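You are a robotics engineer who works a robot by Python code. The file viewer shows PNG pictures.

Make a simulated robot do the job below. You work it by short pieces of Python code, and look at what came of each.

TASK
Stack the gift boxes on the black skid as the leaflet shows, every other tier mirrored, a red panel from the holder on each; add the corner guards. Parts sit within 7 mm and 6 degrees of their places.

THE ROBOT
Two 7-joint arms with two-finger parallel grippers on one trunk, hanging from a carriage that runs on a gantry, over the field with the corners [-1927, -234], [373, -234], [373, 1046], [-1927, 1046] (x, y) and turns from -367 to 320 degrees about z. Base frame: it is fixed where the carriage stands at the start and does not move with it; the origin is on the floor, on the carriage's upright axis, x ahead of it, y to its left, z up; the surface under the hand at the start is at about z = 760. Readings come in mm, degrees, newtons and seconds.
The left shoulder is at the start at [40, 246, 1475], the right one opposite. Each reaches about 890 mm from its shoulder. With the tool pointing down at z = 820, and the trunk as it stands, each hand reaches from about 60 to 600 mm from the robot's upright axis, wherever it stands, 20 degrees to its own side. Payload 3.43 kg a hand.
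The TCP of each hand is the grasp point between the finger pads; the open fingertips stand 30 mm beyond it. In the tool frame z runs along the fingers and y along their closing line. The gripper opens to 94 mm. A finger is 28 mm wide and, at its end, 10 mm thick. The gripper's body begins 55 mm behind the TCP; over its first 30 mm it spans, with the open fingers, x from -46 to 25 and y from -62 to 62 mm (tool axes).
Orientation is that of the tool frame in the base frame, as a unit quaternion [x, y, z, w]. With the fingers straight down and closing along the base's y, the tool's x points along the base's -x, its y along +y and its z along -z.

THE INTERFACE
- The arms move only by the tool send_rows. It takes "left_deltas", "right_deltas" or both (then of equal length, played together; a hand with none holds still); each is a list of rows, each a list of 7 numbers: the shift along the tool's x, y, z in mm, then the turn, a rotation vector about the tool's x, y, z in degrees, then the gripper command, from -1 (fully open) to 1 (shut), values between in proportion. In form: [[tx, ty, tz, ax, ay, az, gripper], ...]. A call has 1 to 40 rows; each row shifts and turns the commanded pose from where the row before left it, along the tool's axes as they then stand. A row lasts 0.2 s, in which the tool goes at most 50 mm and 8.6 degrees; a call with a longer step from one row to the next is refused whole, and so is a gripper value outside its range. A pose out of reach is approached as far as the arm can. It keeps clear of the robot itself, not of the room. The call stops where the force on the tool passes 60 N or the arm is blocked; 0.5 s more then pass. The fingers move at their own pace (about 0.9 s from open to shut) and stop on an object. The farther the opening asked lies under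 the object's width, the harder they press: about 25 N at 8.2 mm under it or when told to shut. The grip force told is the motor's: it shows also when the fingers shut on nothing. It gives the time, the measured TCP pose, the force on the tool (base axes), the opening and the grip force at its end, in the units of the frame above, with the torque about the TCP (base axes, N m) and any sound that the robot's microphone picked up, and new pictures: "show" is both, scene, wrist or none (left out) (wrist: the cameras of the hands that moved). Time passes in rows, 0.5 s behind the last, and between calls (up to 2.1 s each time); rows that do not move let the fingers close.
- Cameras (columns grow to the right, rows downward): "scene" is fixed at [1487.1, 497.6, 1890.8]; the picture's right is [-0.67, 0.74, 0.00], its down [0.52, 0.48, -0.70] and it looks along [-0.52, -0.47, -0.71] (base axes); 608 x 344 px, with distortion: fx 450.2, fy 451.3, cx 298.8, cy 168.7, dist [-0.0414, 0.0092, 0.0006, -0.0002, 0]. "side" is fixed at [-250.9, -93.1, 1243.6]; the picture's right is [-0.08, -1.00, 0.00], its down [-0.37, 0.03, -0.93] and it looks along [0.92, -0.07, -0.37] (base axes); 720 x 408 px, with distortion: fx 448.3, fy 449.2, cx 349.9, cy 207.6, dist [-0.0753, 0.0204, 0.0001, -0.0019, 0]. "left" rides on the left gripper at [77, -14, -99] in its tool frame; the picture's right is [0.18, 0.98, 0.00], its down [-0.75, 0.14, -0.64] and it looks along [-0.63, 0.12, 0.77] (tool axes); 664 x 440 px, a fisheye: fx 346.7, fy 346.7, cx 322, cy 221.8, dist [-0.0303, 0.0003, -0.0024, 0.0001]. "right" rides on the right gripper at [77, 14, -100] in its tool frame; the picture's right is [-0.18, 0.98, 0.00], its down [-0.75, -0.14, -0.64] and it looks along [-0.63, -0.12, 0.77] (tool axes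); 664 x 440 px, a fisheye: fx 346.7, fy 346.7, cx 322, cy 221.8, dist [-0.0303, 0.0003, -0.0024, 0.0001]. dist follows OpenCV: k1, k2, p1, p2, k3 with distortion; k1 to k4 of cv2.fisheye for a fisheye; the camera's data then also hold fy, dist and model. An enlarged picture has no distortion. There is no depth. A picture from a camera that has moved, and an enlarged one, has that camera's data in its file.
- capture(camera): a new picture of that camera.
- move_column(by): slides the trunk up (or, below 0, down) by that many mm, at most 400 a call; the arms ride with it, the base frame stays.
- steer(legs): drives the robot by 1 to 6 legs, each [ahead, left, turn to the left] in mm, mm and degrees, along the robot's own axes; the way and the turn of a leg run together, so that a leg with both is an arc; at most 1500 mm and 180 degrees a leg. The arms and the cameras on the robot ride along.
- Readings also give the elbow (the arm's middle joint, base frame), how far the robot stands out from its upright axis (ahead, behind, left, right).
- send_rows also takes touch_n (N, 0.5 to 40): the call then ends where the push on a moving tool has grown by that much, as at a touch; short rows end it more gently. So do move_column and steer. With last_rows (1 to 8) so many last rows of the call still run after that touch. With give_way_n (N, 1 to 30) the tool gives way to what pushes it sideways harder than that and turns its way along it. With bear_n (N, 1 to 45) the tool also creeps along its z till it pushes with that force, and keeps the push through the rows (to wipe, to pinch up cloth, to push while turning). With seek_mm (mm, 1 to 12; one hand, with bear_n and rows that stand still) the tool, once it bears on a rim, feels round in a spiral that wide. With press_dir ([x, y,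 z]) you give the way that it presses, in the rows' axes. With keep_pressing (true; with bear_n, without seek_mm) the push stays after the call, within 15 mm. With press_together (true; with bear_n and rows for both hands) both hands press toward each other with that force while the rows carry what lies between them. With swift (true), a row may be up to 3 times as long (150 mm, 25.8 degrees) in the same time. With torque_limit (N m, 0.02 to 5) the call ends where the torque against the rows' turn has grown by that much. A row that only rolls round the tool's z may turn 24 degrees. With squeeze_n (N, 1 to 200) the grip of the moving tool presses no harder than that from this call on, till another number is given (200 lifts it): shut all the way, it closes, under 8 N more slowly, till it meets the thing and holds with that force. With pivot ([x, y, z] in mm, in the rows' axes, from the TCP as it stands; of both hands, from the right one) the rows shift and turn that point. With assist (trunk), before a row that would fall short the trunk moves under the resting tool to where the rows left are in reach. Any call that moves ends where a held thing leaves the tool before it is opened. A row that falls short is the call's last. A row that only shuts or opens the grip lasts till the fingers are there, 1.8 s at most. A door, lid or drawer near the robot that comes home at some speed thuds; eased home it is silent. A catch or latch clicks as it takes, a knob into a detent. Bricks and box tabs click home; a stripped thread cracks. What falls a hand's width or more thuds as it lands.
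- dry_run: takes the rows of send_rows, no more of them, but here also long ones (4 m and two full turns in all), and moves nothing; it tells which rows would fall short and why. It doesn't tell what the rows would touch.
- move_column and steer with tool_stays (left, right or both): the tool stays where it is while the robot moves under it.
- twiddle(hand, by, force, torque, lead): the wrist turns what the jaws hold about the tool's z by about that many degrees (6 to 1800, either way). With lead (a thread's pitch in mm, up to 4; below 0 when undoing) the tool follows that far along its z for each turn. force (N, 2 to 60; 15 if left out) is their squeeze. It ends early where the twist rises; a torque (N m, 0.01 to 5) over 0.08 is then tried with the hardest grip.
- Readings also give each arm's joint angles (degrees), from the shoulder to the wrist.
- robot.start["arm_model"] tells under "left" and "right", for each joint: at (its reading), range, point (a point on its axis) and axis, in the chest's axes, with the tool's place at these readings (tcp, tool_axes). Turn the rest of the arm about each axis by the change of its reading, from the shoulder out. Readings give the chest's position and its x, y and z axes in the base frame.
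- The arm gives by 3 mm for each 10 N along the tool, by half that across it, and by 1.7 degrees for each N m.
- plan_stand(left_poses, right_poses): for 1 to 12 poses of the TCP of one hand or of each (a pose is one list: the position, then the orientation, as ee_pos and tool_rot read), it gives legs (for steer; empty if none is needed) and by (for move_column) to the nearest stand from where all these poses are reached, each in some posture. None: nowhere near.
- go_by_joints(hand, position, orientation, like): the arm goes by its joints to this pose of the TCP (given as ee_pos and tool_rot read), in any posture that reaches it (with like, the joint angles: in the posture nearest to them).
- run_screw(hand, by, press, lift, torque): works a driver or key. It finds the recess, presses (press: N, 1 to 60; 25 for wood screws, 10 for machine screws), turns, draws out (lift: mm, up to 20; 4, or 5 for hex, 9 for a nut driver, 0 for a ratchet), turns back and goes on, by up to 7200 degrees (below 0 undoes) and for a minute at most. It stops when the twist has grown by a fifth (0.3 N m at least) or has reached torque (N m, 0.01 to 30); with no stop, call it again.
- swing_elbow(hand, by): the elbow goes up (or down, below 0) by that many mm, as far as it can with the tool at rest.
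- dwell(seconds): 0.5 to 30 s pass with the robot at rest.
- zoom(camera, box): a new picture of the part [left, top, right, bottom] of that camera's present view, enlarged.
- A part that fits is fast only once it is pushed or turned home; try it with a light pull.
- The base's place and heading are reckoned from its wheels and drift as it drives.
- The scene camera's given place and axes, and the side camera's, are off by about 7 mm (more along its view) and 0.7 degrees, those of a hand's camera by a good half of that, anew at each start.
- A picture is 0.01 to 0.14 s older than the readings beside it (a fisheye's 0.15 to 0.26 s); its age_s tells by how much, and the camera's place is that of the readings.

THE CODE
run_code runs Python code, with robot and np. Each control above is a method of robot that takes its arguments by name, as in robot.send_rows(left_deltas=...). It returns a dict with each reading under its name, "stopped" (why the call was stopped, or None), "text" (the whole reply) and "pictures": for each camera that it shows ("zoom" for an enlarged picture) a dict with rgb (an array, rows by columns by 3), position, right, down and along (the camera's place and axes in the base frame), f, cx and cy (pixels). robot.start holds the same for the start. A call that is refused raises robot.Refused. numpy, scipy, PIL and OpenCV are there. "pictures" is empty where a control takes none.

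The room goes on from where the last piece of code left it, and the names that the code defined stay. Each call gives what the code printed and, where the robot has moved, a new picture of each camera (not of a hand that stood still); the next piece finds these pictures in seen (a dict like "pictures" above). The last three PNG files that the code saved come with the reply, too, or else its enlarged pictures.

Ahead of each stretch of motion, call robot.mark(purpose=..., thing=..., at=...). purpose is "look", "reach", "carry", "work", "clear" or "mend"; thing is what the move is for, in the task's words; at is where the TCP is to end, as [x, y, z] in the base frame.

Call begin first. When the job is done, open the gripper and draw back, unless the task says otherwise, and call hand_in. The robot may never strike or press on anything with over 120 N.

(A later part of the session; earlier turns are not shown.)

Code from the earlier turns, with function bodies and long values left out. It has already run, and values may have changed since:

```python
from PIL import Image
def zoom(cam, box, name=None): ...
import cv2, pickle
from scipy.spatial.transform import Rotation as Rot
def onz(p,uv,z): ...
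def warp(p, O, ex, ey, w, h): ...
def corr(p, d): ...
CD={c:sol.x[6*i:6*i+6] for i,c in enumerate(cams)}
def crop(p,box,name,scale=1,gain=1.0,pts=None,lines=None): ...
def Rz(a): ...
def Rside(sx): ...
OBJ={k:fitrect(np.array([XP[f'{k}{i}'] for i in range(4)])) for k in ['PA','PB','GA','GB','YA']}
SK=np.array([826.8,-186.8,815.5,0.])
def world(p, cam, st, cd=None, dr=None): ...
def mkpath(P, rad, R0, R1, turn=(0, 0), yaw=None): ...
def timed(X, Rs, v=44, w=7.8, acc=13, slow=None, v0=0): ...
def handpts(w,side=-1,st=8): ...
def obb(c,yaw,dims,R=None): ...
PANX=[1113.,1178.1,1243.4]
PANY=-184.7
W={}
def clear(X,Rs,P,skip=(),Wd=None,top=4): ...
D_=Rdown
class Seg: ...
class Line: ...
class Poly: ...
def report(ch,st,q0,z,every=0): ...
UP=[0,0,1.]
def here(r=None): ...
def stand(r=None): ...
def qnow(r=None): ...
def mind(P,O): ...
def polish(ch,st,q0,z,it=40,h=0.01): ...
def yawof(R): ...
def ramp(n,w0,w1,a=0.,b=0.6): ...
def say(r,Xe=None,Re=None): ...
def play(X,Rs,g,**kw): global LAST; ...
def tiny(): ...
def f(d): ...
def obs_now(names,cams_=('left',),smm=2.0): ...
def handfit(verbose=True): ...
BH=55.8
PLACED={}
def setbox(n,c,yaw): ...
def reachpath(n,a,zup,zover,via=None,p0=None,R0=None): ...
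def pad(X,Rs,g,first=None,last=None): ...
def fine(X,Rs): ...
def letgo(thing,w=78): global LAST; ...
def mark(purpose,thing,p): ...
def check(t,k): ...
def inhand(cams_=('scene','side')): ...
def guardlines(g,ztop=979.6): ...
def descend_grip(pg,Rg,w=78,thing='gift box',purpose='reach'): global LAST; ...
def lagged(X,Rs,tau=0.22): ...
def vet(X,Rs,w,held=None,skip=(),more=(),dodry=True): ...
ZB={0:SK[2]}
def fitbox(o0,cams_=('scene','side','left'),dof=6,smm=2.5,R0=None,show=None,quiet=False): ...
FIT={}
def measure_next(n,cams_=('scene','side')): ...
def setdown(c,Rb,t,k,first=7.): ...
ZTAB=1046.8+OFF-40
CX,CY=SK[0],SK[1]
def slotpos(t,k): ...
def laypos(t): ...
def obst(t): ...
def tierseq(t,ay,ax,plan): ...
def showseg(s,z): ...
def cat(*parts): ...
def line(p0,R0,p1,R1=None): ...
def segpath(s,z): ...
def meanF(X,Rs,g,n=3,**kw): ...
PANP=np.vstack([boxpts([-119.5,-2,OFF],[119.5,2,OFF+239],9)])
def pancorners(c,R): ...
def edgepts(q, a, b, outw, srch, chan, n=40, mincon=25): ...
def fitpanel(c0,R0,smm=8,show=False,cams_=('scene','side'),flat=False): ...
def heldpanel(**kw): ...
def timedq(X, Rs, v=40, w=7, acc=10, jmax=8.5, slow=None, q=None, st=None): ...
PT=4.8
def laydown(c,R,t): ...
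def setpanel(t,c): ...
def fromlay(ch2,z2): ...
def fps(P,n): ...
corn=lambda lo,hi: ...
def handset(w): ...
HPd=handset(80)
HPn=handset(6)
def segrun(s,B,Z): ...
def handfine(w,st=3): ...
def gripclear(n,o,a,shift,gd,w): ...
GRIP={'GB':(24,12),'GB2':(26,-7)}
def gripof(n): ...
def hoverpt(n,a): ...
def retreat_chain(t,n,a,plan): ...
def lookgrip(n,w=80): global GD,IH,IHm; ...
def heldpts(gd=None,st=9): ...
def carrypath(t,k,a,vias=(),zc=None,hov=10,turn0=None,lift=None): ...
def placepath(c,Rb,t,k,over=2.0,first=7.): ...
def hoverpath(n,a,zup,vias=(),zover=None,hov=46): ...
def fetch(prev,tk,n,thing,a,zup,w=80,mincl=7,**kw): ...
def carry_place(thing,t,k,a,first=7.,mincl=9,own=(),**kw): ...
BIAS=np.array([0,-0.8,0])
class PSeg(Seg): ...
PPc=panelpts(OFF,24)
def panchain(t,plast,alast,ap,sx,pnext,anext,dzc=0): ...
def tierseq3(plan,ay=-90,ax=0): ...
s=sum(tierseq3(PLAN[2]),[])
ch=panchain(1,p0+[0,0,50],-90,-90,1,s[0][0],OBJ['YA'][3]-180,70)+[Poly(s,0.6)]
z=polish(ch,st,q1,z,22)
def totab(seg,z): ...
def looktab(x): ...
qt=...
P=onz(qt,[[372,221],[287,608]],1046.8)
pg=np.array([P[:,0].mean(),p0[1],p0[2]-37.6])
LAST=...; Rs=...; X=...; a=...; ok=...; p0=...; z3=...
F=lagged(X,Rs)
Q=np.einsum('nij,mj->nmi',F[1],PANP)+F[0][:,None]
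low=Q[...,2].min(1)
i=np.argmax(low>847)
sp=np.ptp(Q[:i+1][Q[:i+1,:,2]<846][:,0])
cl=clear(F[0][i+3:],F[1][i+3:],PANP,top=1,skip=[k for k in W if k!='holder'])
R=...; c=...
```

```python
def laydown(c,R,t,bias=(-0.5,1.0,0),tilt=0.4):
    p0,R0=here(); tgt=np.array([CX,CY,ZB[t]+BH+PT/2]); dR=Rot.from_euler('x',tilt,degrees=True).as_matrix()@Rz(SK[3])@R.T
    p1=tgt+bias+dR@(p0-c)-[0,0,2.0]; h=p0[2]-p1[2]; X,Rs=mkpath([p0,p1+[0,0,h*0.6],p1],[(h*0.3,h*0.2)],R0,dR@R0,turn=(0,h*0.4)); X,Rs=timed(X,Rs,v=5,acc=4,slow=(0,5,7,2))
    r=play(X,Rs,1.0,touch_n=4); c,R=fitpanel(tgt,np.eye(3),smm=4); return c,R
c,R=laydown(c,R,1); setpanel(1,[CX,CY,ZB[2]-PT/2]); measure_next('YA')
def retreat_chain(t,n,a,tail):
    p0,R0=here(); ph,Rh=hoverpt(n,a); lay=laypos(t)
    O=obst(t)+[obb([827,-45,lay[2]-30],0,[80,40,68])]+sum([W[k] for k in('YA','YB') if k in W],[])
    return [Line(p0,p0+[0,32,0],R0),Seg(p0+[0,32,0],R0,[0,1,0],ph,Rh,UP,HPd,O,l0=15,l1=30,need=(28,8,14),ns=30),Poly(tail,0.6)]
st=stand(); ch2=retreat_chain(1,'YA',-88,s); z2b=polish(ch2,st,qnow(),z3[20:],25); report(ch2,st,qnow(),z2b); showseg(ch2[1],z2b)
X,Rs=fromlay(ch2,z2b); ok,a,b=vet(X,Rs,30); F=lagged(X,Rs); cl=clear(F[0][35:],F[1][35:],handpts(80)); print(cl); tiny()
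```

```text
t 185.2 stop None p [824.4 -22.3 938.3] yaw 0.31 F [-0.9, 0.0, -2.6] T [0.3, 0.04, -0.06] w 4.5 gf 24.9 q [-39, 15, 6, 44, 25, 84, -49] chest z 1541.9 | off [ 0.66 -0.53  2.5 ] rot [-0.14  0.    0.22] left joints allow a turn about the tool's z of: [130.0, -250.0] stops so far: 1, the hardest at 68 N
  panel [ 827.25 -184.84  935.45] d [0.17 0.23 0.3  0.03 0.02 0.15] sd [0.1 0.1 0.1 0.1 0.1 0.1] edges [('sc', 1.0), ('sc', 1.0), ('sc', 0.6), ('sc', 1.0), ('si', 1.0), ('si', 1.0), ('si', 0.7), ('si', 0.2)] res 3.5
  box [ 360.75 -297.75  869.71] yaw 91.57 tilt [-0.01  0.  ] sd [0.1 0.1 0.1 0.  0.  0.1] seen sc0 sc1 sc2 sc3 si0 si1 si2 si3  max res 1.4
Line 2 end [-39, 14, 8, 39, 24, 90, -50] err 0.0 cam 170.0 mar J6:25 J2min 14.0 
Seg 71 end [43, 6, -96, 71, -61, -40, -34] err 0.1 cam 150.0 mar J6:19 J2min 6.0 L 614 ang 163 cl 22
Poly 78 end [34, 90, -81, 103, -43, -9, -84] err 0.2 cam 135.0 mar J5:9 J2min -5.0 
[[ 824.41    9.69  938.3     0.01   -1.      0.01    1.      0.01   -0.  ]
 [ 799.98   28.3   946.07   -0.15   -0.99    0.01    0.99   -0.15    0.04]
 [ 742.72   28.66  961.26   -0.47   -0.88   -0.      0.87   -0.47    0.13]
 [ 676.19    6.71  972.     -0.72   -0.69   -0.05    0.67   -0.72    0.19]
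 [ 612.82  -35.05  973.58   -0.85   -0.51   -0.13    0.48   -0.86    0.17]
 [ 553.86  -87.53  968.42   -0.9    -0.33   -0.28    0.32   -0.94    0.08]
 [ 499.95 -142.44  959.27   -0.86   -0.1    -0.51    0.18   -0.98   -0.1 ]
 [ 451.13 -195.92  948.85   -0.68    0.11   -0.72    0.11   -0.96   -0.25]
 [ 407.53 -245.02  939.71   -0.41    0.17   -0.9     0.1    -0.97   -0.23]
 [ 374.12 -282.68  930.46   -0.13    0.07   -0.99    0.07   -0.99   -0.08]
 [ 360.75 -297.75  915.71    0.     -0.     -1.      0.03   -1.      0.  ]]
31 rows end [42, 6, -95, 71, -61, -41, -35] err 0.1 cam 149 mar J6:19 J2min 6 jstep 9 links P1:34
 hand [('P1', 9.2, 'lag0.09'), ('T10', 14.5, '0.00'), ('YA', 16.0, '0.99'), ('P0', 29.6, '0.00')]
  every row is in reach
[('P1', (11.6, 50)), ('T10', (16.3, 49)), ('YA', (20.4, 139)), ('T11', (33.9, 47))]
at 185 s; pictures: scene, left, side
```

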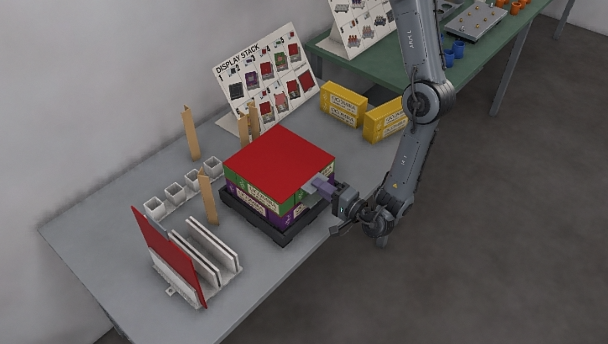

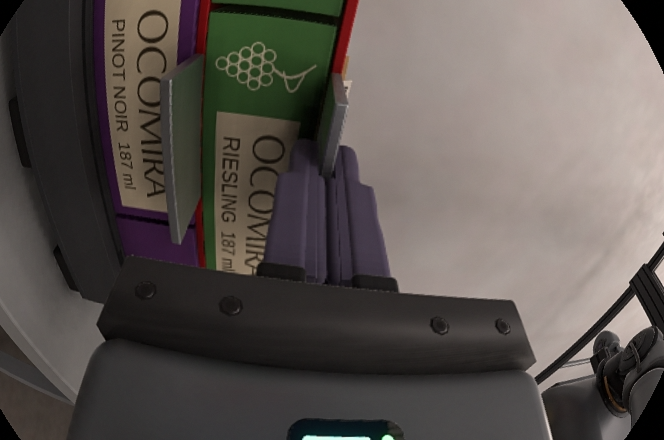

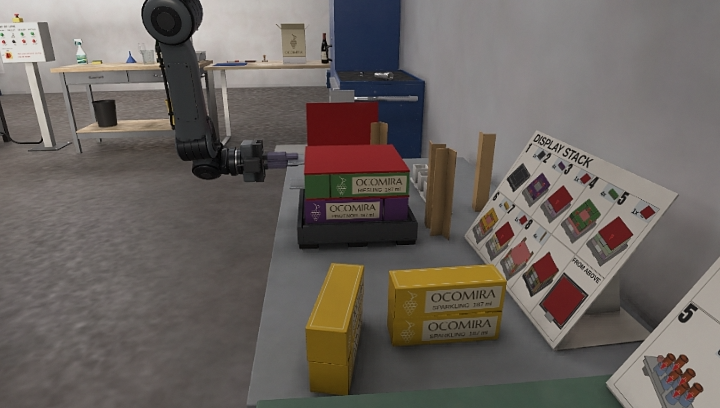

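```python
zz=z2b.copy(); zz[[1,2,4,5]]+=[0.18,0.15,0.12,0.15]; report(ch2,st,qnow(),zz)
X,Rs=fromlay(ch2,zz); ok,a,b=vet(X,Rs,30); F=lagged(X,Rs); cl=clear(F[0][35:],F[1][35:],handpts(80)); print(cl)
if ok and min(a.values())>8 and cl[0][1][0]>17:
    letgo('red panel',30); X,Rs=fromlay(ch2,zz); mark('reach','yellow gift box',ch2[1].p1-[0,0,58]); r=play(X,Rs,ramp(len(X)-1,30,80,0.45,0.8))
    c,R=fitpanel(np.array([CX,CY,ZB[2]-PT/2]),np.eye(3),smm=4)
    if not r['stopped'] and lookgrip('YA',80):
        del W['YA']; X,Rs=carrypath(2,1,-90,zc=1012,lift=935,hov=-34,vias=[[590,-200]]); vet(X,Rs,60,heldpts())
tiny()
```

```text
Line 2 end [-39, 14, 8, 39, 24, 90, -50] err 0.0 cam 170.0 mar J6:25 J2min 14.0 
Seg 72 end [42, 6, -94, 71, -61, -41, -35] err 0.1 cam 149.0 mar J1:18 J2min 6.0 L 629 ang 163 cl 27
Poly 79 end [29, 90, -76, 103, -44, -9, -84] err 0.2 cam 134.0 mar J5:7 J2min -5.0 
31 rows end [41, 6, -93, 71, -62, -42, -36] err 0.1 cam 148 mar J1:18 J2min 6 jstep 9 links P1:48
 hand [('P1', 9.1, 'lag0.09'), ('T10', 14.5, '0.00'), ('YA', 16.0, '0.99'), ('P0', 29.6, '0.00')]
  every row is in reach
[('YA', (20.4, 139)), ('P1', (25.3, 50)), ('T10', (30.1, 50)), ('P0', (43.0, 0))]
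t 186.7 stop None p [823.  -21.9 936.1] yaw 0.31 F [0.4, 0.5, -0.7] T [0.03, 0.02, -0.01] w 29.6 gf 0.1 q [-39, 15, 6, 43, 25, 85, -50] chest z 1541.9 left joints allow a turn about the tool's z of: [130.0, -250.0] stops so far: 1, the hardest at 68 N
t 193.4 stop None p [ 361.4 -296.5  913.9] yaw -88.55 F [0.3, -0.3, -0.2] T [-0.04, 0.01, -0.01] w 79.4 gf 0.0 q [40, 6, -91, 70, -62, -43, -38] chest z 1541.9 | off [ 0.7   1.25 -1.81] rot [ 0.33 -0.16 -0.13] left joints allow a turn about the tool's z of: [170.0, -320.0] stops so far: 1, the hardest at 68 N
  panel [ 827.41 -185.02  935.4 ] d [ 0.34  0.05 -0.15  0.   -0.01  0.19] sd [0.1 0.1 0.1 0.1 0.1 0.1] edges [('sc', 1.0), ('sc', 1.0), ('sc', 0.6), ('sc', 1.0), ('si', 1.0), ('si', 1.0), ('si', 0.7), ('si', 0.2)] res 3.3
  box [ 360.98 -297.28  869.66] yaw 91.38 tilt [ 0. -0.] sd [0.2 0.6 0.3 0.  0.  0.2] seen le0 le1 le2  max res 0.4
  hand cam - earlier [ 0.2  0.5 -0. ] box in hand [ 1.   0.6 44.2]
t 196.2 stop None p [ 359.  -297.1  856.2] yaw -88.55 F [0.2, 0.2, 0.1] T [0.02, 0.02, -0.01] w 79.4 gf 0.0 q [38, 2, -96, 56, -50, -38, -48] chest z 1541.9 | off [-1.93  0.18 -1.51] rot [ 0.41 -0.08  0.07] left joints allow a turn about the tool's z of: [160.0, -240.0] stops so far: 1, the hardest at 68 N
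t 197.7 stop None p [ 358.8 -297.5  856.4] yaw -88.72 F [0.8, -0.4, 0.6] T [0.24, 0.09, -0.03] w 60.4 gf 24.6 q [38, 2, -96, 57, -50, -38, -48] chest z 1541.9 left joints allow a turn about the tool's z of: [160.0, -240.0] stops so far: 1, the hardest at 68 N
16 rows end [32, 78, -93, 121, -38, -36, -68] err 0.0 cam 141 mar J5:13 J2min 2 jstep 9 links YB:166
 hand [('YA2', 11.8, '0.00'), ('P1', 35.5, '0.99'), ('T11', 40.7, '0.99'), ('T10', 45.3, '0.99')]
 held [('YA2', -2.1, '0.00'), ('P1', 21.7, '0.99'), ('T11', 26.9, '0.99'), ('T10', 27.1, '0.99'), ('T12', 28.0, '0.99'), ('YB', 36.0, 'lag0.28')]
  every row is in reach
at 198 s; pictures: scene, left, side
```

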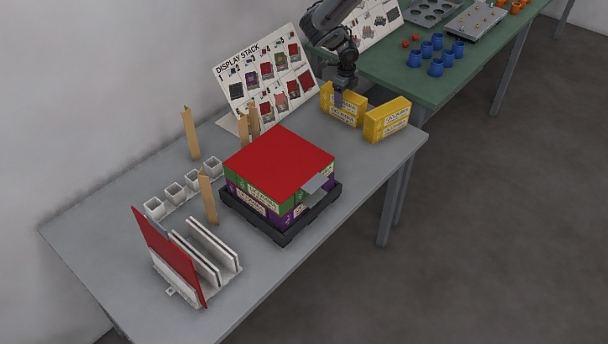

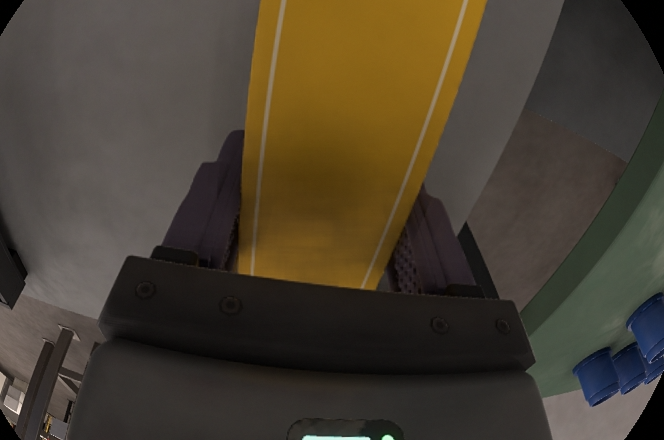

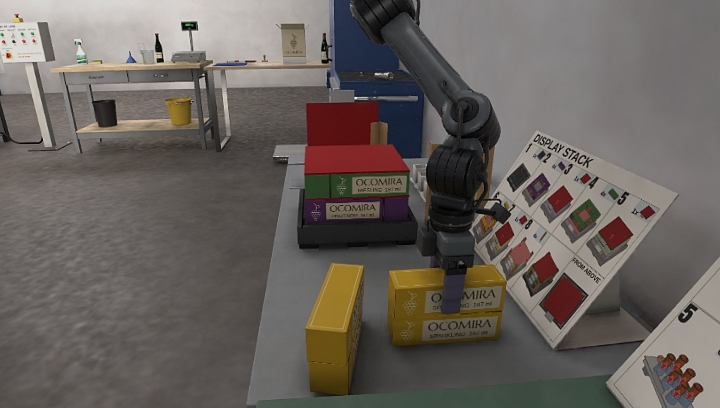

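```python
import inspect
print(here(), qnow(), BIAS)
print(list(W.keys()))
```

```text
(array([ 358.85, -297.5 ,  856.4 ]), array([[ 0.02, -1.  , -0.  ],
       [-1.  , -0.02, -0.  ],
       [ 0.  ,  0.  , -1.  ]])) [ 37.6   1.7 -96.1  56.8 -49.9 -37.9 -47.6] [ 0.  -0.8  0. ]
['table', 'wall', 'green', 'skid', 'cups', 'leaf', 'leaf2', 'holder', 'pan2', 'G1', 'G2', 'G3', 'G4', 'YA2', 'YB', 'YB2', 'T02', 'T03', 'T00', 'T01', 'P0', 'T13', 'T12', 'T10', 'T11', 'P1']
at 198 s; pictures: none, as the robot has not moved
```

```python
BIAS=np.array([0,-1.0,0])
ok=carry_place('yellow gift box',2,1,-90,zc=1012,lift=935,hov=-34,vias=[[590,-200]],first=9,own=['YA2']); print(ok)
```

```text
16 rows end [32, 78, -93, 121, -38, -36, -68] err 0.0 cam 141 mar J5:13 J2min 2 jstep 9 links YB:166
 hand [('P1', 35.5, '0.99'), ('T11', 40.7, '0.99'), ('T10', 45.3, '0.99'), ('table', 66.9, '0.00')]
 held [('P1', 21.7, '0.99'), ('T11', 26.9, '0.99'), ('T10', 27.1, '0.99'), ('T12', 28.0, '0.99'), ('YB', 36.0, 'lag0.28'), ('YB2', 41.3, '0.00')]
  every row is in reach
t 201.6 stop None p [ 735.5 -155.5 1005.2] yaw -90.01 F [0.8, 0.0, -3.6] T [0.01, -0.01, -0.03] w 60.4 gf 25.4 q [31, 78, -91, 121, -38, -36, -68] chest z 1541.9 | off [ 0.86 -0.03  1.65] rot [ 0.08 -0.41 -0.01] left joints allow a turn about the tool's z of: [100.0, -240.0] stops so far: 1, the hardest at 68 N
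  box [ 737.71 -154.71 1017.79] yaw -89.57 tilt [ 0.07 -0.38] sd [0.1 0.1 0.1 0.1 0.2 0.1] seen sc0 sc1 sc2 sc3 si0 si1 si2 si3  max res 0.8
  in hand [ -0.79  -2.32 -12.57] yaw 0.44
  to target [ -2.39  -0.75 -24.04]
t 203.9 stop stopped in row 8 (left hand): the force on the tool changed by as much as was asked; the commanded pose now lies on the row's line, as far along as the tool got p [ 732.3 -155.6  980.4] yaw -90.01 F [0.6, -0.6, -3.0] T [0.07, 0.0, 0.01] w 60.4 gf 24.3 q [29, 75, -92, 117, -34, -36, -70] chest z 1541.8 | off [-0.72  1.05  2.03] rot [-0.25  0.27  0.43] left joints allow a turn about the tool's z of: [100.0, -240.0] stops so far: 1, the hardest at 68 N stopped in row 8 (left hand): the force on the tool changed by as much as was asked; the commanded pose now lies on the row's line, as far along as the tool got
placed 2 1 [-0.23  1.06 56.02  0.02]
True
at 204 s; pictures: scene, left, side, 607_zoom.png, 610_zoom.png, 612_zoom.png
```

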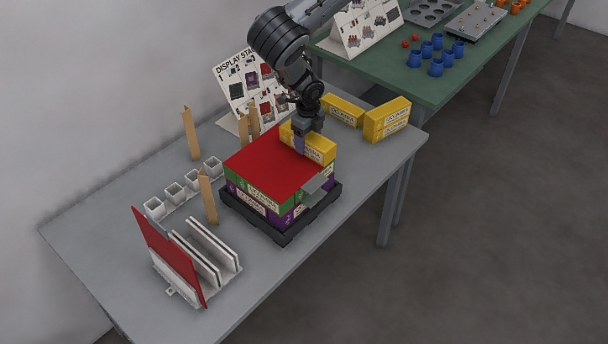

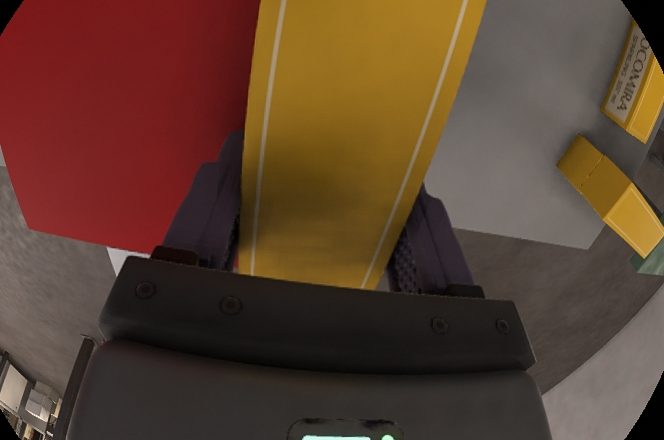

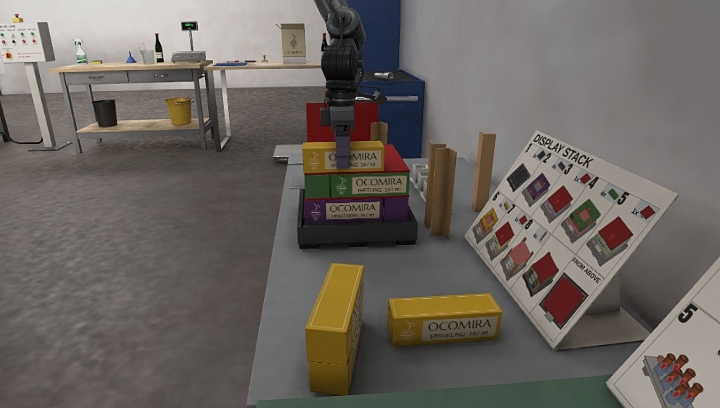

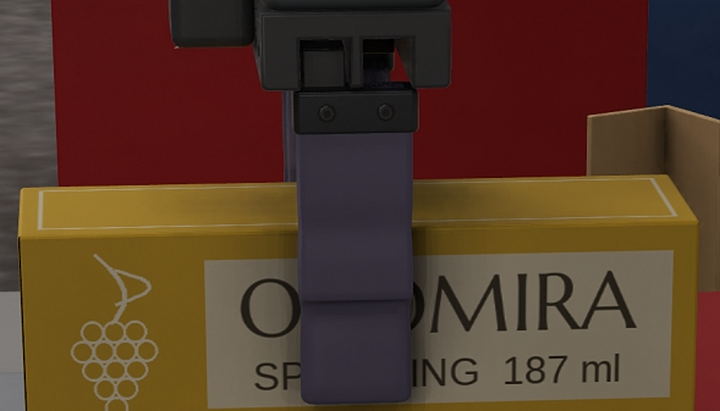

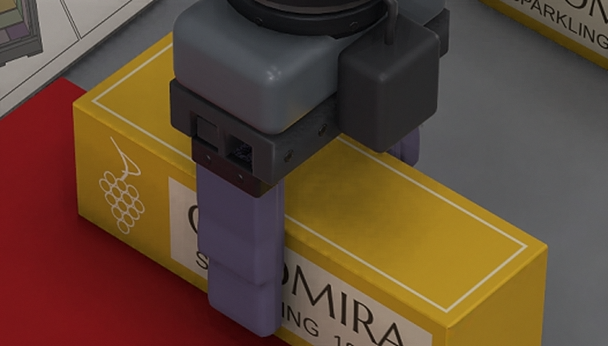

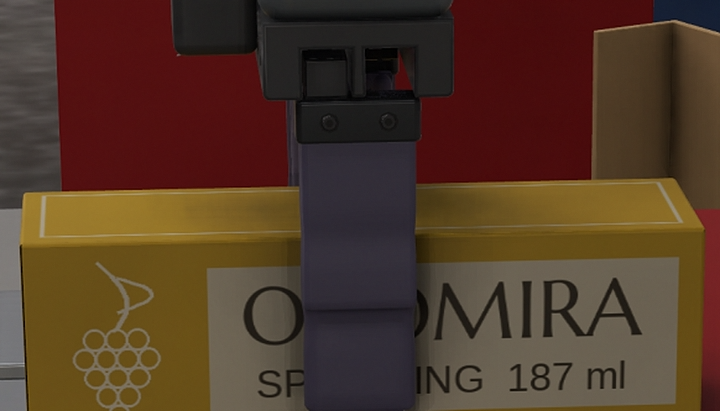

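```python
print(measure_next('YB'), GRIP, OBJ)
for kw in [dict(zup=1058,vias=[[590,-160]],zover=945), dict(zup=1058,zover=940), dict(zup=1058,vias=[[640,-160,1050]],zover=935)]:
    X,Rs=hoverpath('YB',-13.6,**kw); print(kw); vet(X,Rs,80)
tiny()
```

```text
box [ 325.57 -119.95  869.75] yaw 166.44 tilt [0.   0.01] sd [0.1 0.1 0.1 0.  0.  0.1] seen sc0 sc1 sc2 sc3 si0 si1 si2 si3  max res 0.7
[ 325.57 -119.95  869.75  166.44] {'GB': (24, 12), 'GB2': (26, -7)} {'PA': array([ 603.67, -315.49,  869.77,  118.45]), 'PB': array([ 573.85, -106.54,  869.72,   90.97]), 'GA': array([ 472.23, -336.05,  869.69,   85.46]), 'GB': array([ 470.38, -106.93,  869.68,   93.45]), 'YA': array([ 360.82, -297.81,  869.7 ,   91.63]), 'YB': array([ 325.71, -120.  ,  869.7 ,  166.44])}
{'zup': 1058, 'vias': [[590, -160]], 'zover': 945}
21 rows end [27, 5, -98, 85, -62, -61, 52] err 0.0 cam 135 mar J5:0 J2min 5 jstep 10 links T21:118
 hand [('T21', 8.6, 'lag0.15'), ('P1', 12.1, '0.00'), ('T11', 19.1, '0.00'), ('YB', 20.3, '0.99')]
  every row is in reach
{'zup': 1058, 'zover': 940}
20 rows end [20, 8, -90, 85, -60, -66, 41] err 0.0 cam 128 mar J5:5 J2min 8 jstep 10 links T21:118
 hand [('T21', 8.5, 'lag0.16'), ('P1', 12.1, '0.00'), ('T11', 19.1, '0.00'), ('YB', 20.3, '0.99')]
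  every row is in reach
{'zup': 1058, 'vias': [[640, -160, 1050]], 'zover': 935}
21 rows end [22, 7, -92, 85, -61, -65, 44] err 0.0 cam 132 mar J5:4 J2min 7 jstep 10 links T21:118
 hand [('T21', 8.5, 'lag0.15'), ('P1', 12.1, '0.00'), ('T11', 19.1, '0.00'), ('YB', 20.3, '0.99')]
  every row is in reach
at 204 s; pictures: scene, side
```

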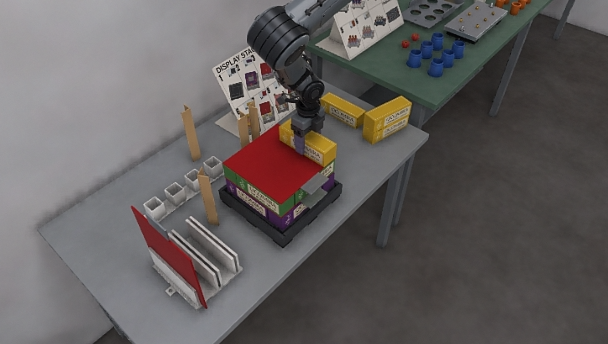

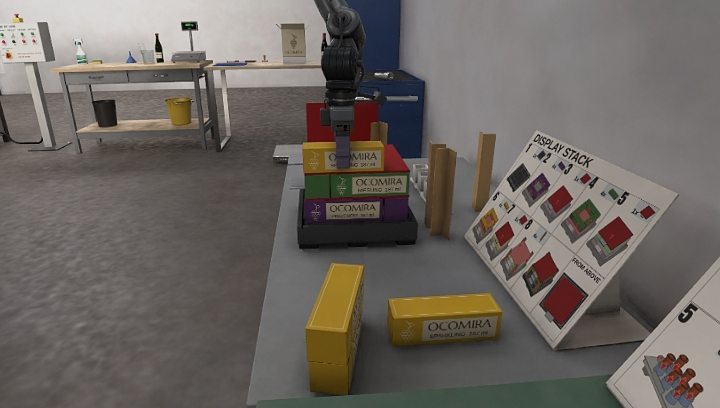

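```python
ok=fetch('yellow gift box',None,'YB','yellow gift box',-13.6,1058,w=80,zover=940); print(ok)
if ok:
    check(2,1)
    for kw in [dict(lift=915,vias=[[590,-110]]),dict(lift=925,vias=[[560,-100]])]:
        X,Rs=carrypath(2,0,0,hov=12,**kw); print(kw); vet(X,Rs,60,heldpts(),skip=['YB2'])
tiny()
```

```text
20 rows end [20, 8, -90, 85, -60, -66, 41] err 0.0 cam 128 mar J5:5 J2min 8 jstep 10 links T21:118
 hand [('T21', 8.5, 'lag0.16'), ('P1', 12.1, '0.00'), ('T11', 19.1, '0.00'), ('YB', 20.3, '0.99')]
  every row is in reach
t 204.8 stop None p [ 733.1 -155.9  980.1] yaw -90.01 F [-0.1, 0.7, -0.2] T [0.03, 0.01, 0.02] w 80.2 gf 0.1 q [29, 75, -92, 117, -34, -36, -70] chest z 1541.9 left joints allow a turn about the tool's z of: [100.0, -240.0] stops so far: 1, the hardest at 68 N
t 209.1 stop None p [ 326.4 -116.3  916.3] yaw -13.91 F [0.5, 0.3, 0.3] T [0.01, 0.01, -0.03] w 80.2 gf 0.0 q [23, 7, -93, 85, -61, -64, 45] chest z 1542.3 | off [0.82 3.65 0.56] rot [-0.   -0.   -0.35] left joints allow a turn about the tool's z of: [270.0, -280.0] stops so far: 1, the hardest at 68 N
  box [ 322.32 -119.92  869.7 ] yaw 166.36 tilt [0. 0.] sd [0.6 0.2 0.3 0.  0.  0.2] seen le0 le1 le2  max res 0.7
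  hand cam - earlier [-3.3  0.  -0. ] box in hand [-3.1  4.5 46.6]
t 212.1 stop None p [ 321.7 -121.6  859.4] yaw -13.57 F [0.0, -1.3, 0.5] T [0.02, -0.05, 0.02] w 80.2 gf 0.1 q [24, 4, -102, 73, -45, -56, 36] chest z 1542.3 | off [-0.63 -1.68  1.66] rot [0.   0.   0.07] left joints allow a turn about the tool's z of: [250.0, -240.0] stops so far: 1, the hardest at 68 N
t 213.2 stop None p [ 322.1 -121.7  859.4] yaw -13.57 F [-1.0, 0.2, -0.2] T [-0.03, -0.13, -0.06] w 60.5 gf 24.4 q [25, 4, -102, 73, -45, -56, 36] chest z 1542.3 left joints allow a turn about the tool's z of: [250.0, -240.0] stops so far: 1, the hardest at 68 N
True
placed 2 1 [-0.46  0.77 56.03  0.04]
{'lift': 915, 'vias': [[590, -110]]}
21 rows end [19, 100, -88, 122, -23, -20, 6] err 0.0 cam 135 mar J5:1 J2min 4 jstep 10 links T21:176
 hand [('T21', 34.9, 'lag0.65'), ('YA2', 45.4, '0.00'), ('table', 70.0, '0.00'), ('P1', 81.5, '0.99')]
 held [('T21', 12.5, 'lag0.98'), ('YA2', 38.2, '0.00'), ('P1', 67.7, '0.99'), ('green', 68.1, '0.00'), ('T13', 73.0, '0.99'), ('T11', 73.0, '0.99')]
  every row is in reach
{'lift': 925, 'vias': [[560, -100]]}
24 rows end [36, 100, -103, 122, -26, -20, 4] err 0.1 cam 132 mar J5:1 J2min 4 jstep 10 links T21:175
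 hand [('T21', 35.4, 'lag0.69'), ('YA2', 45.4, '0.00'), ('table', 70.0, '0.00'), ('P1', 81.5, '0.99')]
 held [('T21', 12.5, 'lag0.98'), ('YA2', 38.2, '0.00'), ('P1', 67.7, '0.99'), ('green', 68.1, '0.00'), ('T13', 73.0, '0.99'), ('T11', 73.0, '0.99')]
  every row is in reach
at 213 s; pictures: scene, left, side
```

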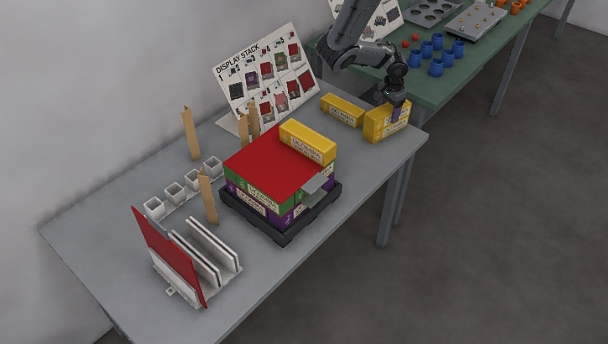

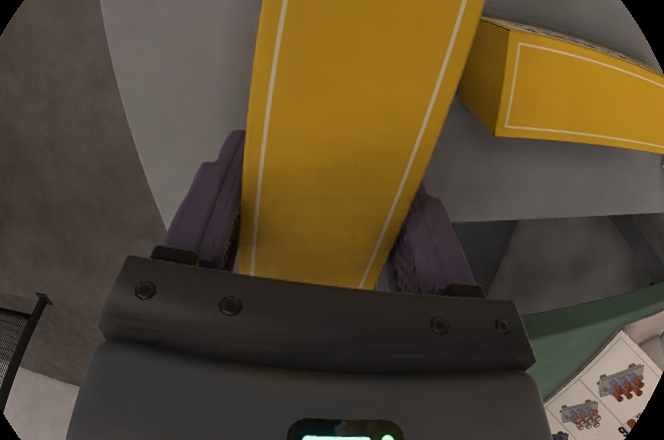

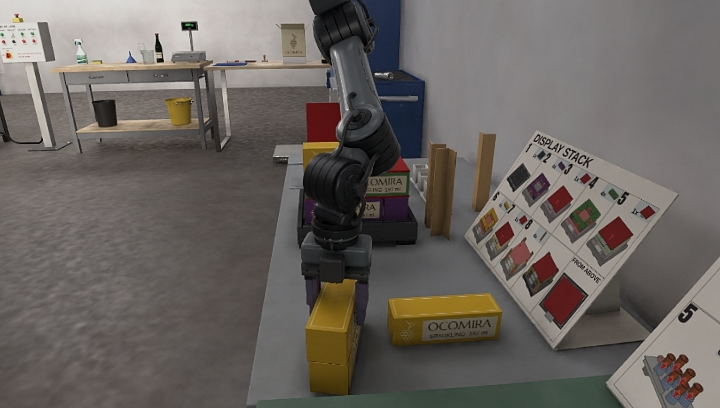

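```python
BIAS=np.array([0,0.,0])
ok=carry_place('yellow gift box',2,0,0,lift=915,vias=[[590,-110]],hov=12,own=['YB2']); print(ok)
if ok:
    print(measure_next('YB2'))
tiny()
```

```text
21 rows end [19, 100, -88, 122, -23, -20, 6] err 0.0 cam 135 mar J5:1 J2min 4 jstep 10 links T21:176
 hand [('T21', 34.9, 'lag0.65'), ('YA2', 45.4, '0.00'), ('table', 70.0, '0.00'), ('P1', 81.5, '0.99')]
 held [('T21', 12.5, 'lag0.98'), ('YA2', 38.2, '0.00'), ('P1', 67.7, '0.99'), ('green', 68.1, '0.00'), ('T13', 73.0, '0.99'), ('T11', 73.0, '0.99')]
  every row is in reach
t 217.9 stop None p [ 854.   -92.9 1048.3] yaw -0.13 F [0.1, 0.8, -3.7] T [0.0, 0.01, 0.0] w 60.5 gf 25.2 q [30, 100, -98, 122, -24, -21, 5] chest z 1543.4 | off [-2.69  1.1  -1.25] rot [-0.11 -0.23 -0.13] left joints allow a turn about the tool's z of: [170.0, -170.0] stops so far: 1, the hardest at 68 N
  box [ 854.45  -89.75 1060.11] yaw -0.08 tilt [-0.15 -0.14] sd [0.2 0.1 0.1 0.3 0.1 0.1] seen sc0 sc2 sc3 si0 si1 si2 si3  max res 1.8
  in hand [  0.5   -3.14 -11.81] yaw 0.05
  to target [  2.24  -3.56 -66.36]
t 221.9 stop stopped in row 17 (left hand): the force on the tool changed by as much as was asked; the commanded pose now lies on the row's line, as far along as the tool got p [856.3 -96.7 982.6] yaw -0.01 F [0.0, -0.4, -2.8] T [-0.03, 0.09, 0.03] w 60.5 gf 24.7 q [27, 89, -100, 110, -19, -20, 4] chest z 1543.4 | off [ 0.08 -0.27  3.47] rot [0.19 0.2  0.04] left joints allow a turn about the tool's z of: [170.0, -160.0] stops so far: 1, the hardest at 68 N stopped in row 17 (left hand): the force on the tool changed by as much as was asked; the commanded pose now lies on the row's line, as far along as the tool got
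placed 2 0 [-1.95 -0.07 56.17 -0.08]
True
  box [ 325.58 -119.88  813.71] yaw 167.74 tilt [0.   0.01] sd [0.1 0.1 0.1 0.  0.  0. ] seen sc0 sc1 sc2 sc3 si0 si1 si2 si3  max res 0.6
[ 325.58 -119.88  813.71  167.74]
at 222 s; pictures: scene, left, side
```

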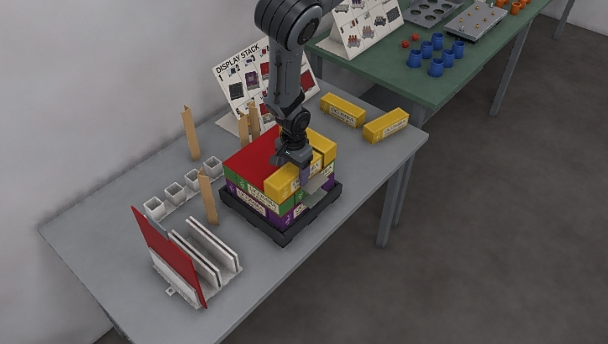

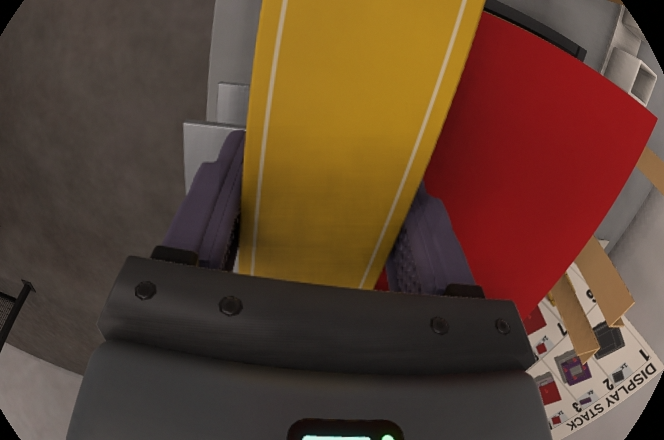

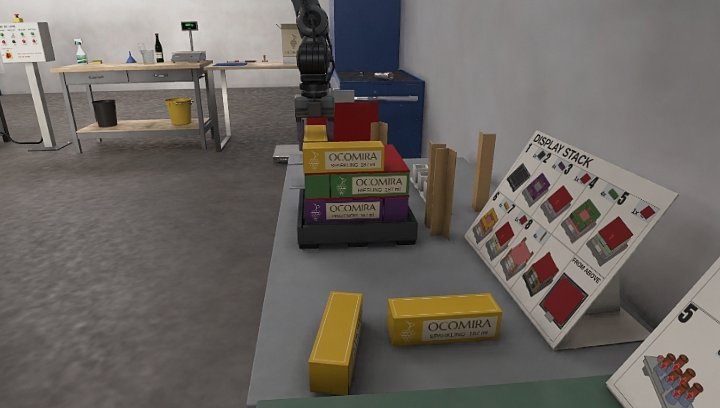

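```python
for kw in [dict(zup=1058,vias=[[690,-100]],zover=890), dict(zup=1058,vias=[[640,-110]],zover=890)]:
    X,Rs=hoverpath('YB2',-12.3,**kw); print(kw); vet(X,Rs,80)
tiny()
```

```text
{'zup': 1058, 'vias': [[690, -100]], 'zover': 890}
20 rows end [25, 4, -103, 74, -45, -55, 39] err 0.0 cam 141 mar J4:9 J2min 4 jstep 10 links T20:120
 hand [('T20', 9.1, '0.00'), ('P1', 14.3, '0.00'), ('YB2', 20.3, '0.99'), ('T10', 22.7, '0.00')]
  every row is in reach
{'zup': 1058, 'vias': [[640, -110]], 'zover': 890}
20 rows end [27, 3, -105, 74, -46, -54, 41] err 0.0 cam 144 mar J4:8 J2min 3 jstep 10 links T20:120
 hand [('T20', 9.1, '0.00'), ('P1', 14.3, '0.00'), ('YB2', 20.3, '0.99'), ('T10', 22.7, '0.00')]
  every row is in reach
at 222 s; pictures: scene, side
```

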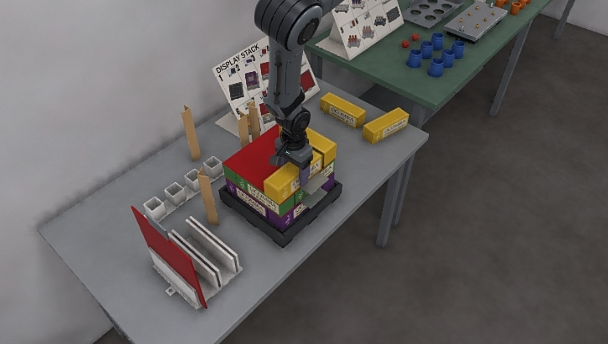

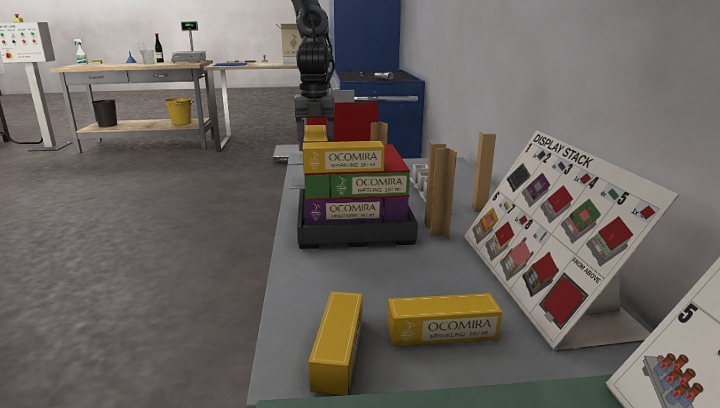

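```python
X,Rs=hoverpath('YB2',-12.3,zup=1058,vias=[[690,-100]],zover=890)
X2=np.vstack([X,X[-1]-[0,0,30],X[-1]-[0,0,60]]); Rs2=list(Rs)+[Rs[-1]]*2
okk,_,_=vet(X2,Rs2,80,skip=['YB2'])
if okk:
    ok=fetch('yellow gift box',None,'YB2','yellow gift box',-12.3,1058,w=80,vias=[[690,-100]],zover=890); print(ok)
    if ok:
        check(2,0)
        for kw in [dict(lift=860,vias=[[520,-130,960],[690,-200]]),dict(lift=880,vias=[[560,-150]]),dict(lift=870,vias=[[590,-200]])]:
            X,Rs=carrypath(2,2,0,hov=12,**kw); print(kw); vet(X,Rs,60,heldpts())
tiny()
```

```text
22 rows end [24, -2, -109, 58, -34, -46, 31] err 0.0 cam 141 mar J4:9 J2min -2 jstep 10 links YB2:118
 hand [('T20', 9.1, '0.00'), ('table', 10.3, '0.99'), ('P1', 14.3, '0.00'), ('T10', 22.7, '0.00')]
  every row is in reach
20 rows end [25, 4, -103, 74, -45, -55, 39] err 0.0 cam 141 mar J4:9 J2min 4 jstep 10 links T20:120
 hand [('T20', 9.1, '0.00'), ('P1', 14.3, '0.00'), ('YB2', 20.3, '0.99'), ('T10', 22.7, '0.00')]
  every row is in reach
t 222.6 stop None p [856.4 -96.7 982.6] yaw -0.01 F [-0.3, -0.1, -0.5] T [0.02, -0.03, 0.01] w 80.0 gf 0.0 q [27, 89, -100, 110, -19, -20, 4] chest z 1543.4 left joints allow a turn about the tool's z of: [170.0, -160.0] stops so far: 1, the hardest at 68 N
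t 227.1 stop None p [ 328.6 -122.1  859.5] yaw -12.07 F [-0.1, -0.1, -1.1] T [-0.04, -0.01, 0.02] w 80.0 gf 0.1 q [25, 4, -102, 74, -45, -56, 38] chest z 1543.5 | off [ 3.01 -2.21 -0.21] rot [ 0.   -0.    0.19] left joints allow a turn about the tool's z of: [250.0, -250.0] stops so far: 1, the hardest at 68 N
  box [ 322.54 -120.5   813.71] yaw 167.56 tilt [0. 0.] sd [0.6 0.2 0.3 0.  0.  0.2] seen le0 le1 le2  max res 0.6
  hand cam - earlier [-3.  -0.6 -0. ] box in hand [-6.2 -0.3 45.8]
t 230.0 stop None p [ 321.8 -118.6  801.6] yaw -12.53 F [0.0, 0.7, 0.7] T [0.02, -0.02, 0.02] w 80.0 gf 0.1 q [23, -2, -108, 58, -34, -47, 30] chest z 1543.5 | off [-0.75  1.9  -0.11] rot [-0.11  0.01 -0.09] left joints allow a turn about the tool's z of: [80.0, -200.0] stops so far: 1, the hardest at 68 N
t 231.3 stop None p [ 321.5 -118.7  801.8] yaw -12.41 F [0.6, -0.1, 3.2] T [-0.05, -0.27, 0.05] w 60.1 gf 24.6 q [23, -2, -108, 58, -34, -47, 30] chest z 1543.5 left joints allow a turn about the tool's z of: [80.0, -200.0] stops so far: 1, the hardest at 68 N
True
placed 2 0 [-1.9   0.14 56.06 -0.08]
{'lift': 860, 'vias': [[520, -130, 960], [690, -200]]}
20 rows end [45, 76, -83, 110, -57, -21, 23] err 0.0 cam 140 mar J4:18 J2min -2 jstep 7 links YA2:140
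 hand [('table', 12.3, '0.00'), ('T21', 23.7, 'lag0.68'), ('YA2', 39.2, '0.00'), ('G2', 66.5, '0.99')]
 held [('T21', -14.2, 'lag0.61'), ('P1', 29.6, 'lag0.57'), ('T11', 34.8, '0.60'), ('T10', 39.2, '0.58'), ('YA2', 42.5, '0.01'), ('T20', 47.0, '0.71')]
  every row is in reach
{'lift': 880, 'vias': [[560, -150]]}
20 rows end [40, 76, -77, 109, -58, -22, 23] err 0.0 cam 139 mar J5:1 J2min -2 jstep 9 links YA2:140
 hand [('table', 12.3, '0.00'), ('T21', 31.1, 'lag0.83'), ('YA2', 39.2, '0.00'), ('G2', 66.5, '0.99')]
 held [('T21', 12.9, '0.99'), ('YA2', 42.5, '0.01'), ('T20', 63.3, '0.73'), ('green', 67.7, '0.07'), ('P1', 67.7, '0.99'), ('G3', 67.9, '0.99')]
  every row is in reach
{'lift': 870, 'vias': [[590, -200]]}
20 rows end [31, 76, -67, 109, -60, -23, 22] err 0.0 cam 140 mar J5:2 J2min -2 jstep 8 links YA2:140
 hand [('table', 12.3, '0.00'), ('T21', 31.0, 'lag0.83'), ('YA2', 39.2, '0.00'), ('G2', 66.5, '0.99')]
 held [('T21', 12.9, '0.99'), ('YA2', 42.3, 'lag0.21'), ('green', 67.7, '0.07'), ('P1', 67.7, 'lag0.58'), ('G3', 67.9, '0.99'), ('G2', 70.5, '0.99')]
  every row is in reach
at 231 s; pictures: scene, left, side
```

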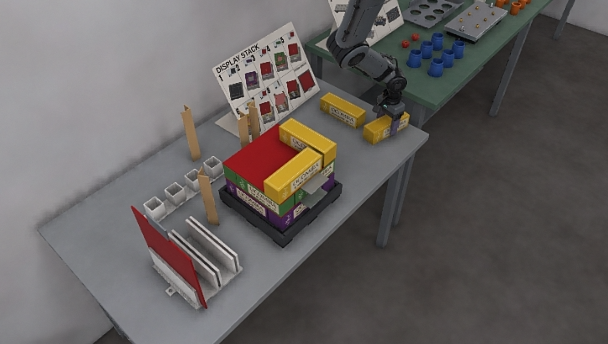

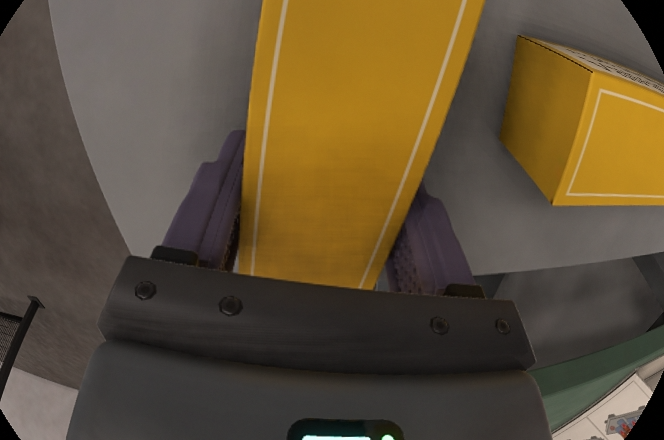

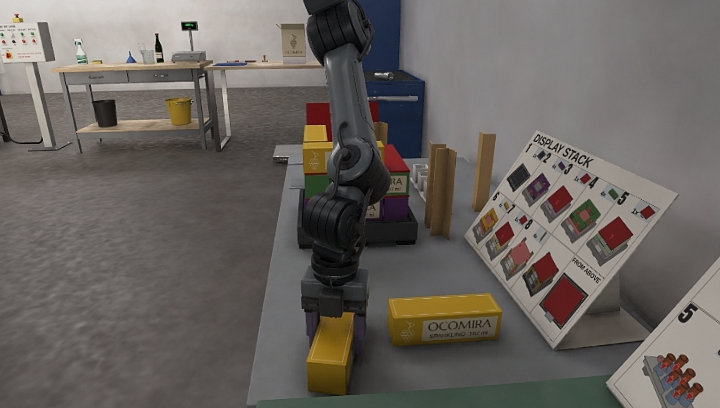

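```python
print({k:v.round(1) for k,v in PLACED.items()})
BIAS=np.array([0,0.,0])
ok=carry_place('yellow gift box',2,2,0,lift=870,vias=[[590,-200]],hov=12); print(ok)
if ok:
    print(measure_next('YA2'))
    for kw in [dict(zup=1058,vias=[[620,-280]],zover=890), dict(zup=1058,vias=[[580,-280]],zover=890)]:
        X,Rs=hoverpath('YA2',-88.4,**kw); print(kw)
        X2=np.vstack([X,X[-1]-[0,0,30],X[-1]-[0,0,60]]); Rs2=list(Rs)+[Rs[-1]]*2; vet(X2,Rs2,80,skip=['YA2'])
tiny()
```

```text
{(0, 2): array([ 0.1,  0.8, 55.8,  0.2]), (0, 3): array([ 0.1,  0.1, 55.8, -0.3]), (0, 0): array([-0.6,  0.5, 55.6,  0.2]), (0, 1): array([-0.3,  1.5, 55.7,  0. ]), (1, 3): array([ 0.6, -1.3, 55.8, -0.2]), (1, 2): array([ 0.9, -0.5, 55.8,  0.2]), (1, 0): array([-0.1, -1.2, 55.7, -0.1]), (1, 1): array([ 1.3,  0. , 55.9, -0. ]), (2, 1): array([-0.5,  0.8, 56. ,  0. ]), (2, 0): array([-1.9,  0.1, 56.1, -0.1])}
20 rows end [31, 76, -67, 109, -60, -23, 22] err 0.0 cam 140 mar J5:2 J2min -2 jstep 8 links YA2:140
 hand [('table', 12.3, '0.00'), ('T21', 31.0, 'lag0.83'), ('YA2', 39.2, '0.00'), ('G2', 66.5, '0.99')]
 held [('T21', 12.9, '0.99'), ('YA2', 42.3, 'lag0.21'), ('green', 67.7, '0.07'), ('P1', 67.7, 'lag0.58'), ('G3', 67.9, '0.99'), ('G2', 70.5, '0.99')]
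  every row is in reach
t 235.8 stop None p [ 798.2 -280.3 1052.1] yaw -0.24 F [0.7, -0.8, -3.8] T [-0.01, 0.06, 0.04] w 60.1 gf 24.6 q [49, 76, -88, 110, -56, -20, 24] chest z 1543.5 | off [ 0.69 -2.77  2.55] rot [-0.   -0.   -0.24] left joints allow a turn about the tool's z of: [200.0, -150.0] stops so far: 1, the hardest at 68 N
  box [ 799.51 -276.62 1061.51] yaw -0.75 tilt [0.08 0.39] sd [4.4 1.1 1.1 0.3 0.7 0.7] seen sc0 sc2 si0 si2 si3  max res 0.9
  in hand [ 1.34 -3.68 -9.4 ] yaw -0.51
  to target [ -2.04  -0.21 -67.75]
  unsure
False
at 236 s; pictures: scene, left, side
```

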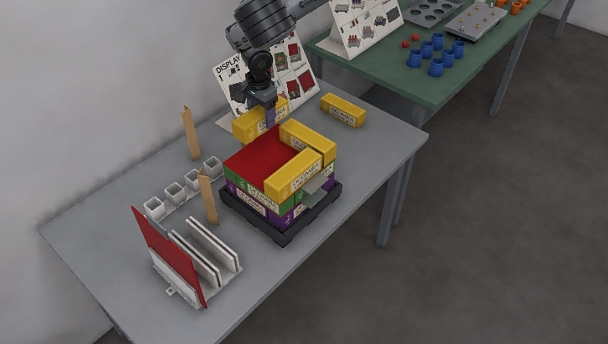

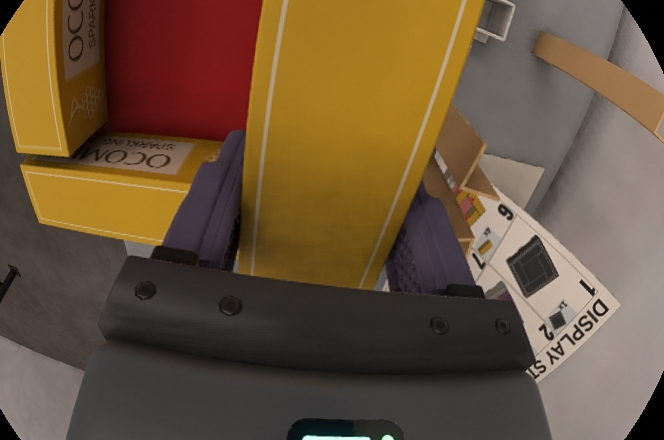

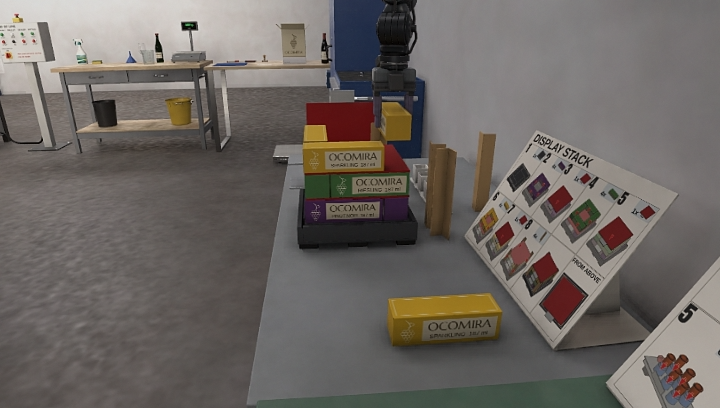

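```python
c,Rb=fitbox(np.array([804,-277,1062.5,-0.4]),cams_=('scene','side'),smm=5)
c,Rb=fitbox(np.r_[c,yawof(Rb)],cams_=('scene','side'),smm=3)
print(slotpos(2,2)+[0,0,BH]-c, FIT['sd'], FIT['res'])
```

```text
box [ 802.95 -276.58 1061.49] yaw -0.31 tilt [ 0.01 -0.02] sd [0.1 0.1 0.1 0.2 0.1 0.1] seen sc0 sc1 sc2 sc3 si0 si1 si2 si3  max res 0.9
  box [ 802.93 -276.6  1061.48] yaw -0.32 tilt [ 0.04 -0.01] sd [0.1 0.1 0.1 0.2 0.1 0.1] seen sc0 sc1 sc2 sc3 si0 si1 si2 si3  max res 0.8
[ -5.47  -0.23 -67.73] [0.12 0.12 0.08 0.17 0.06 0.09] 0.8153655856638891
at 236 s; pictures: 681_zoom.png, 683_zoom.png, 685_zoom.png
```

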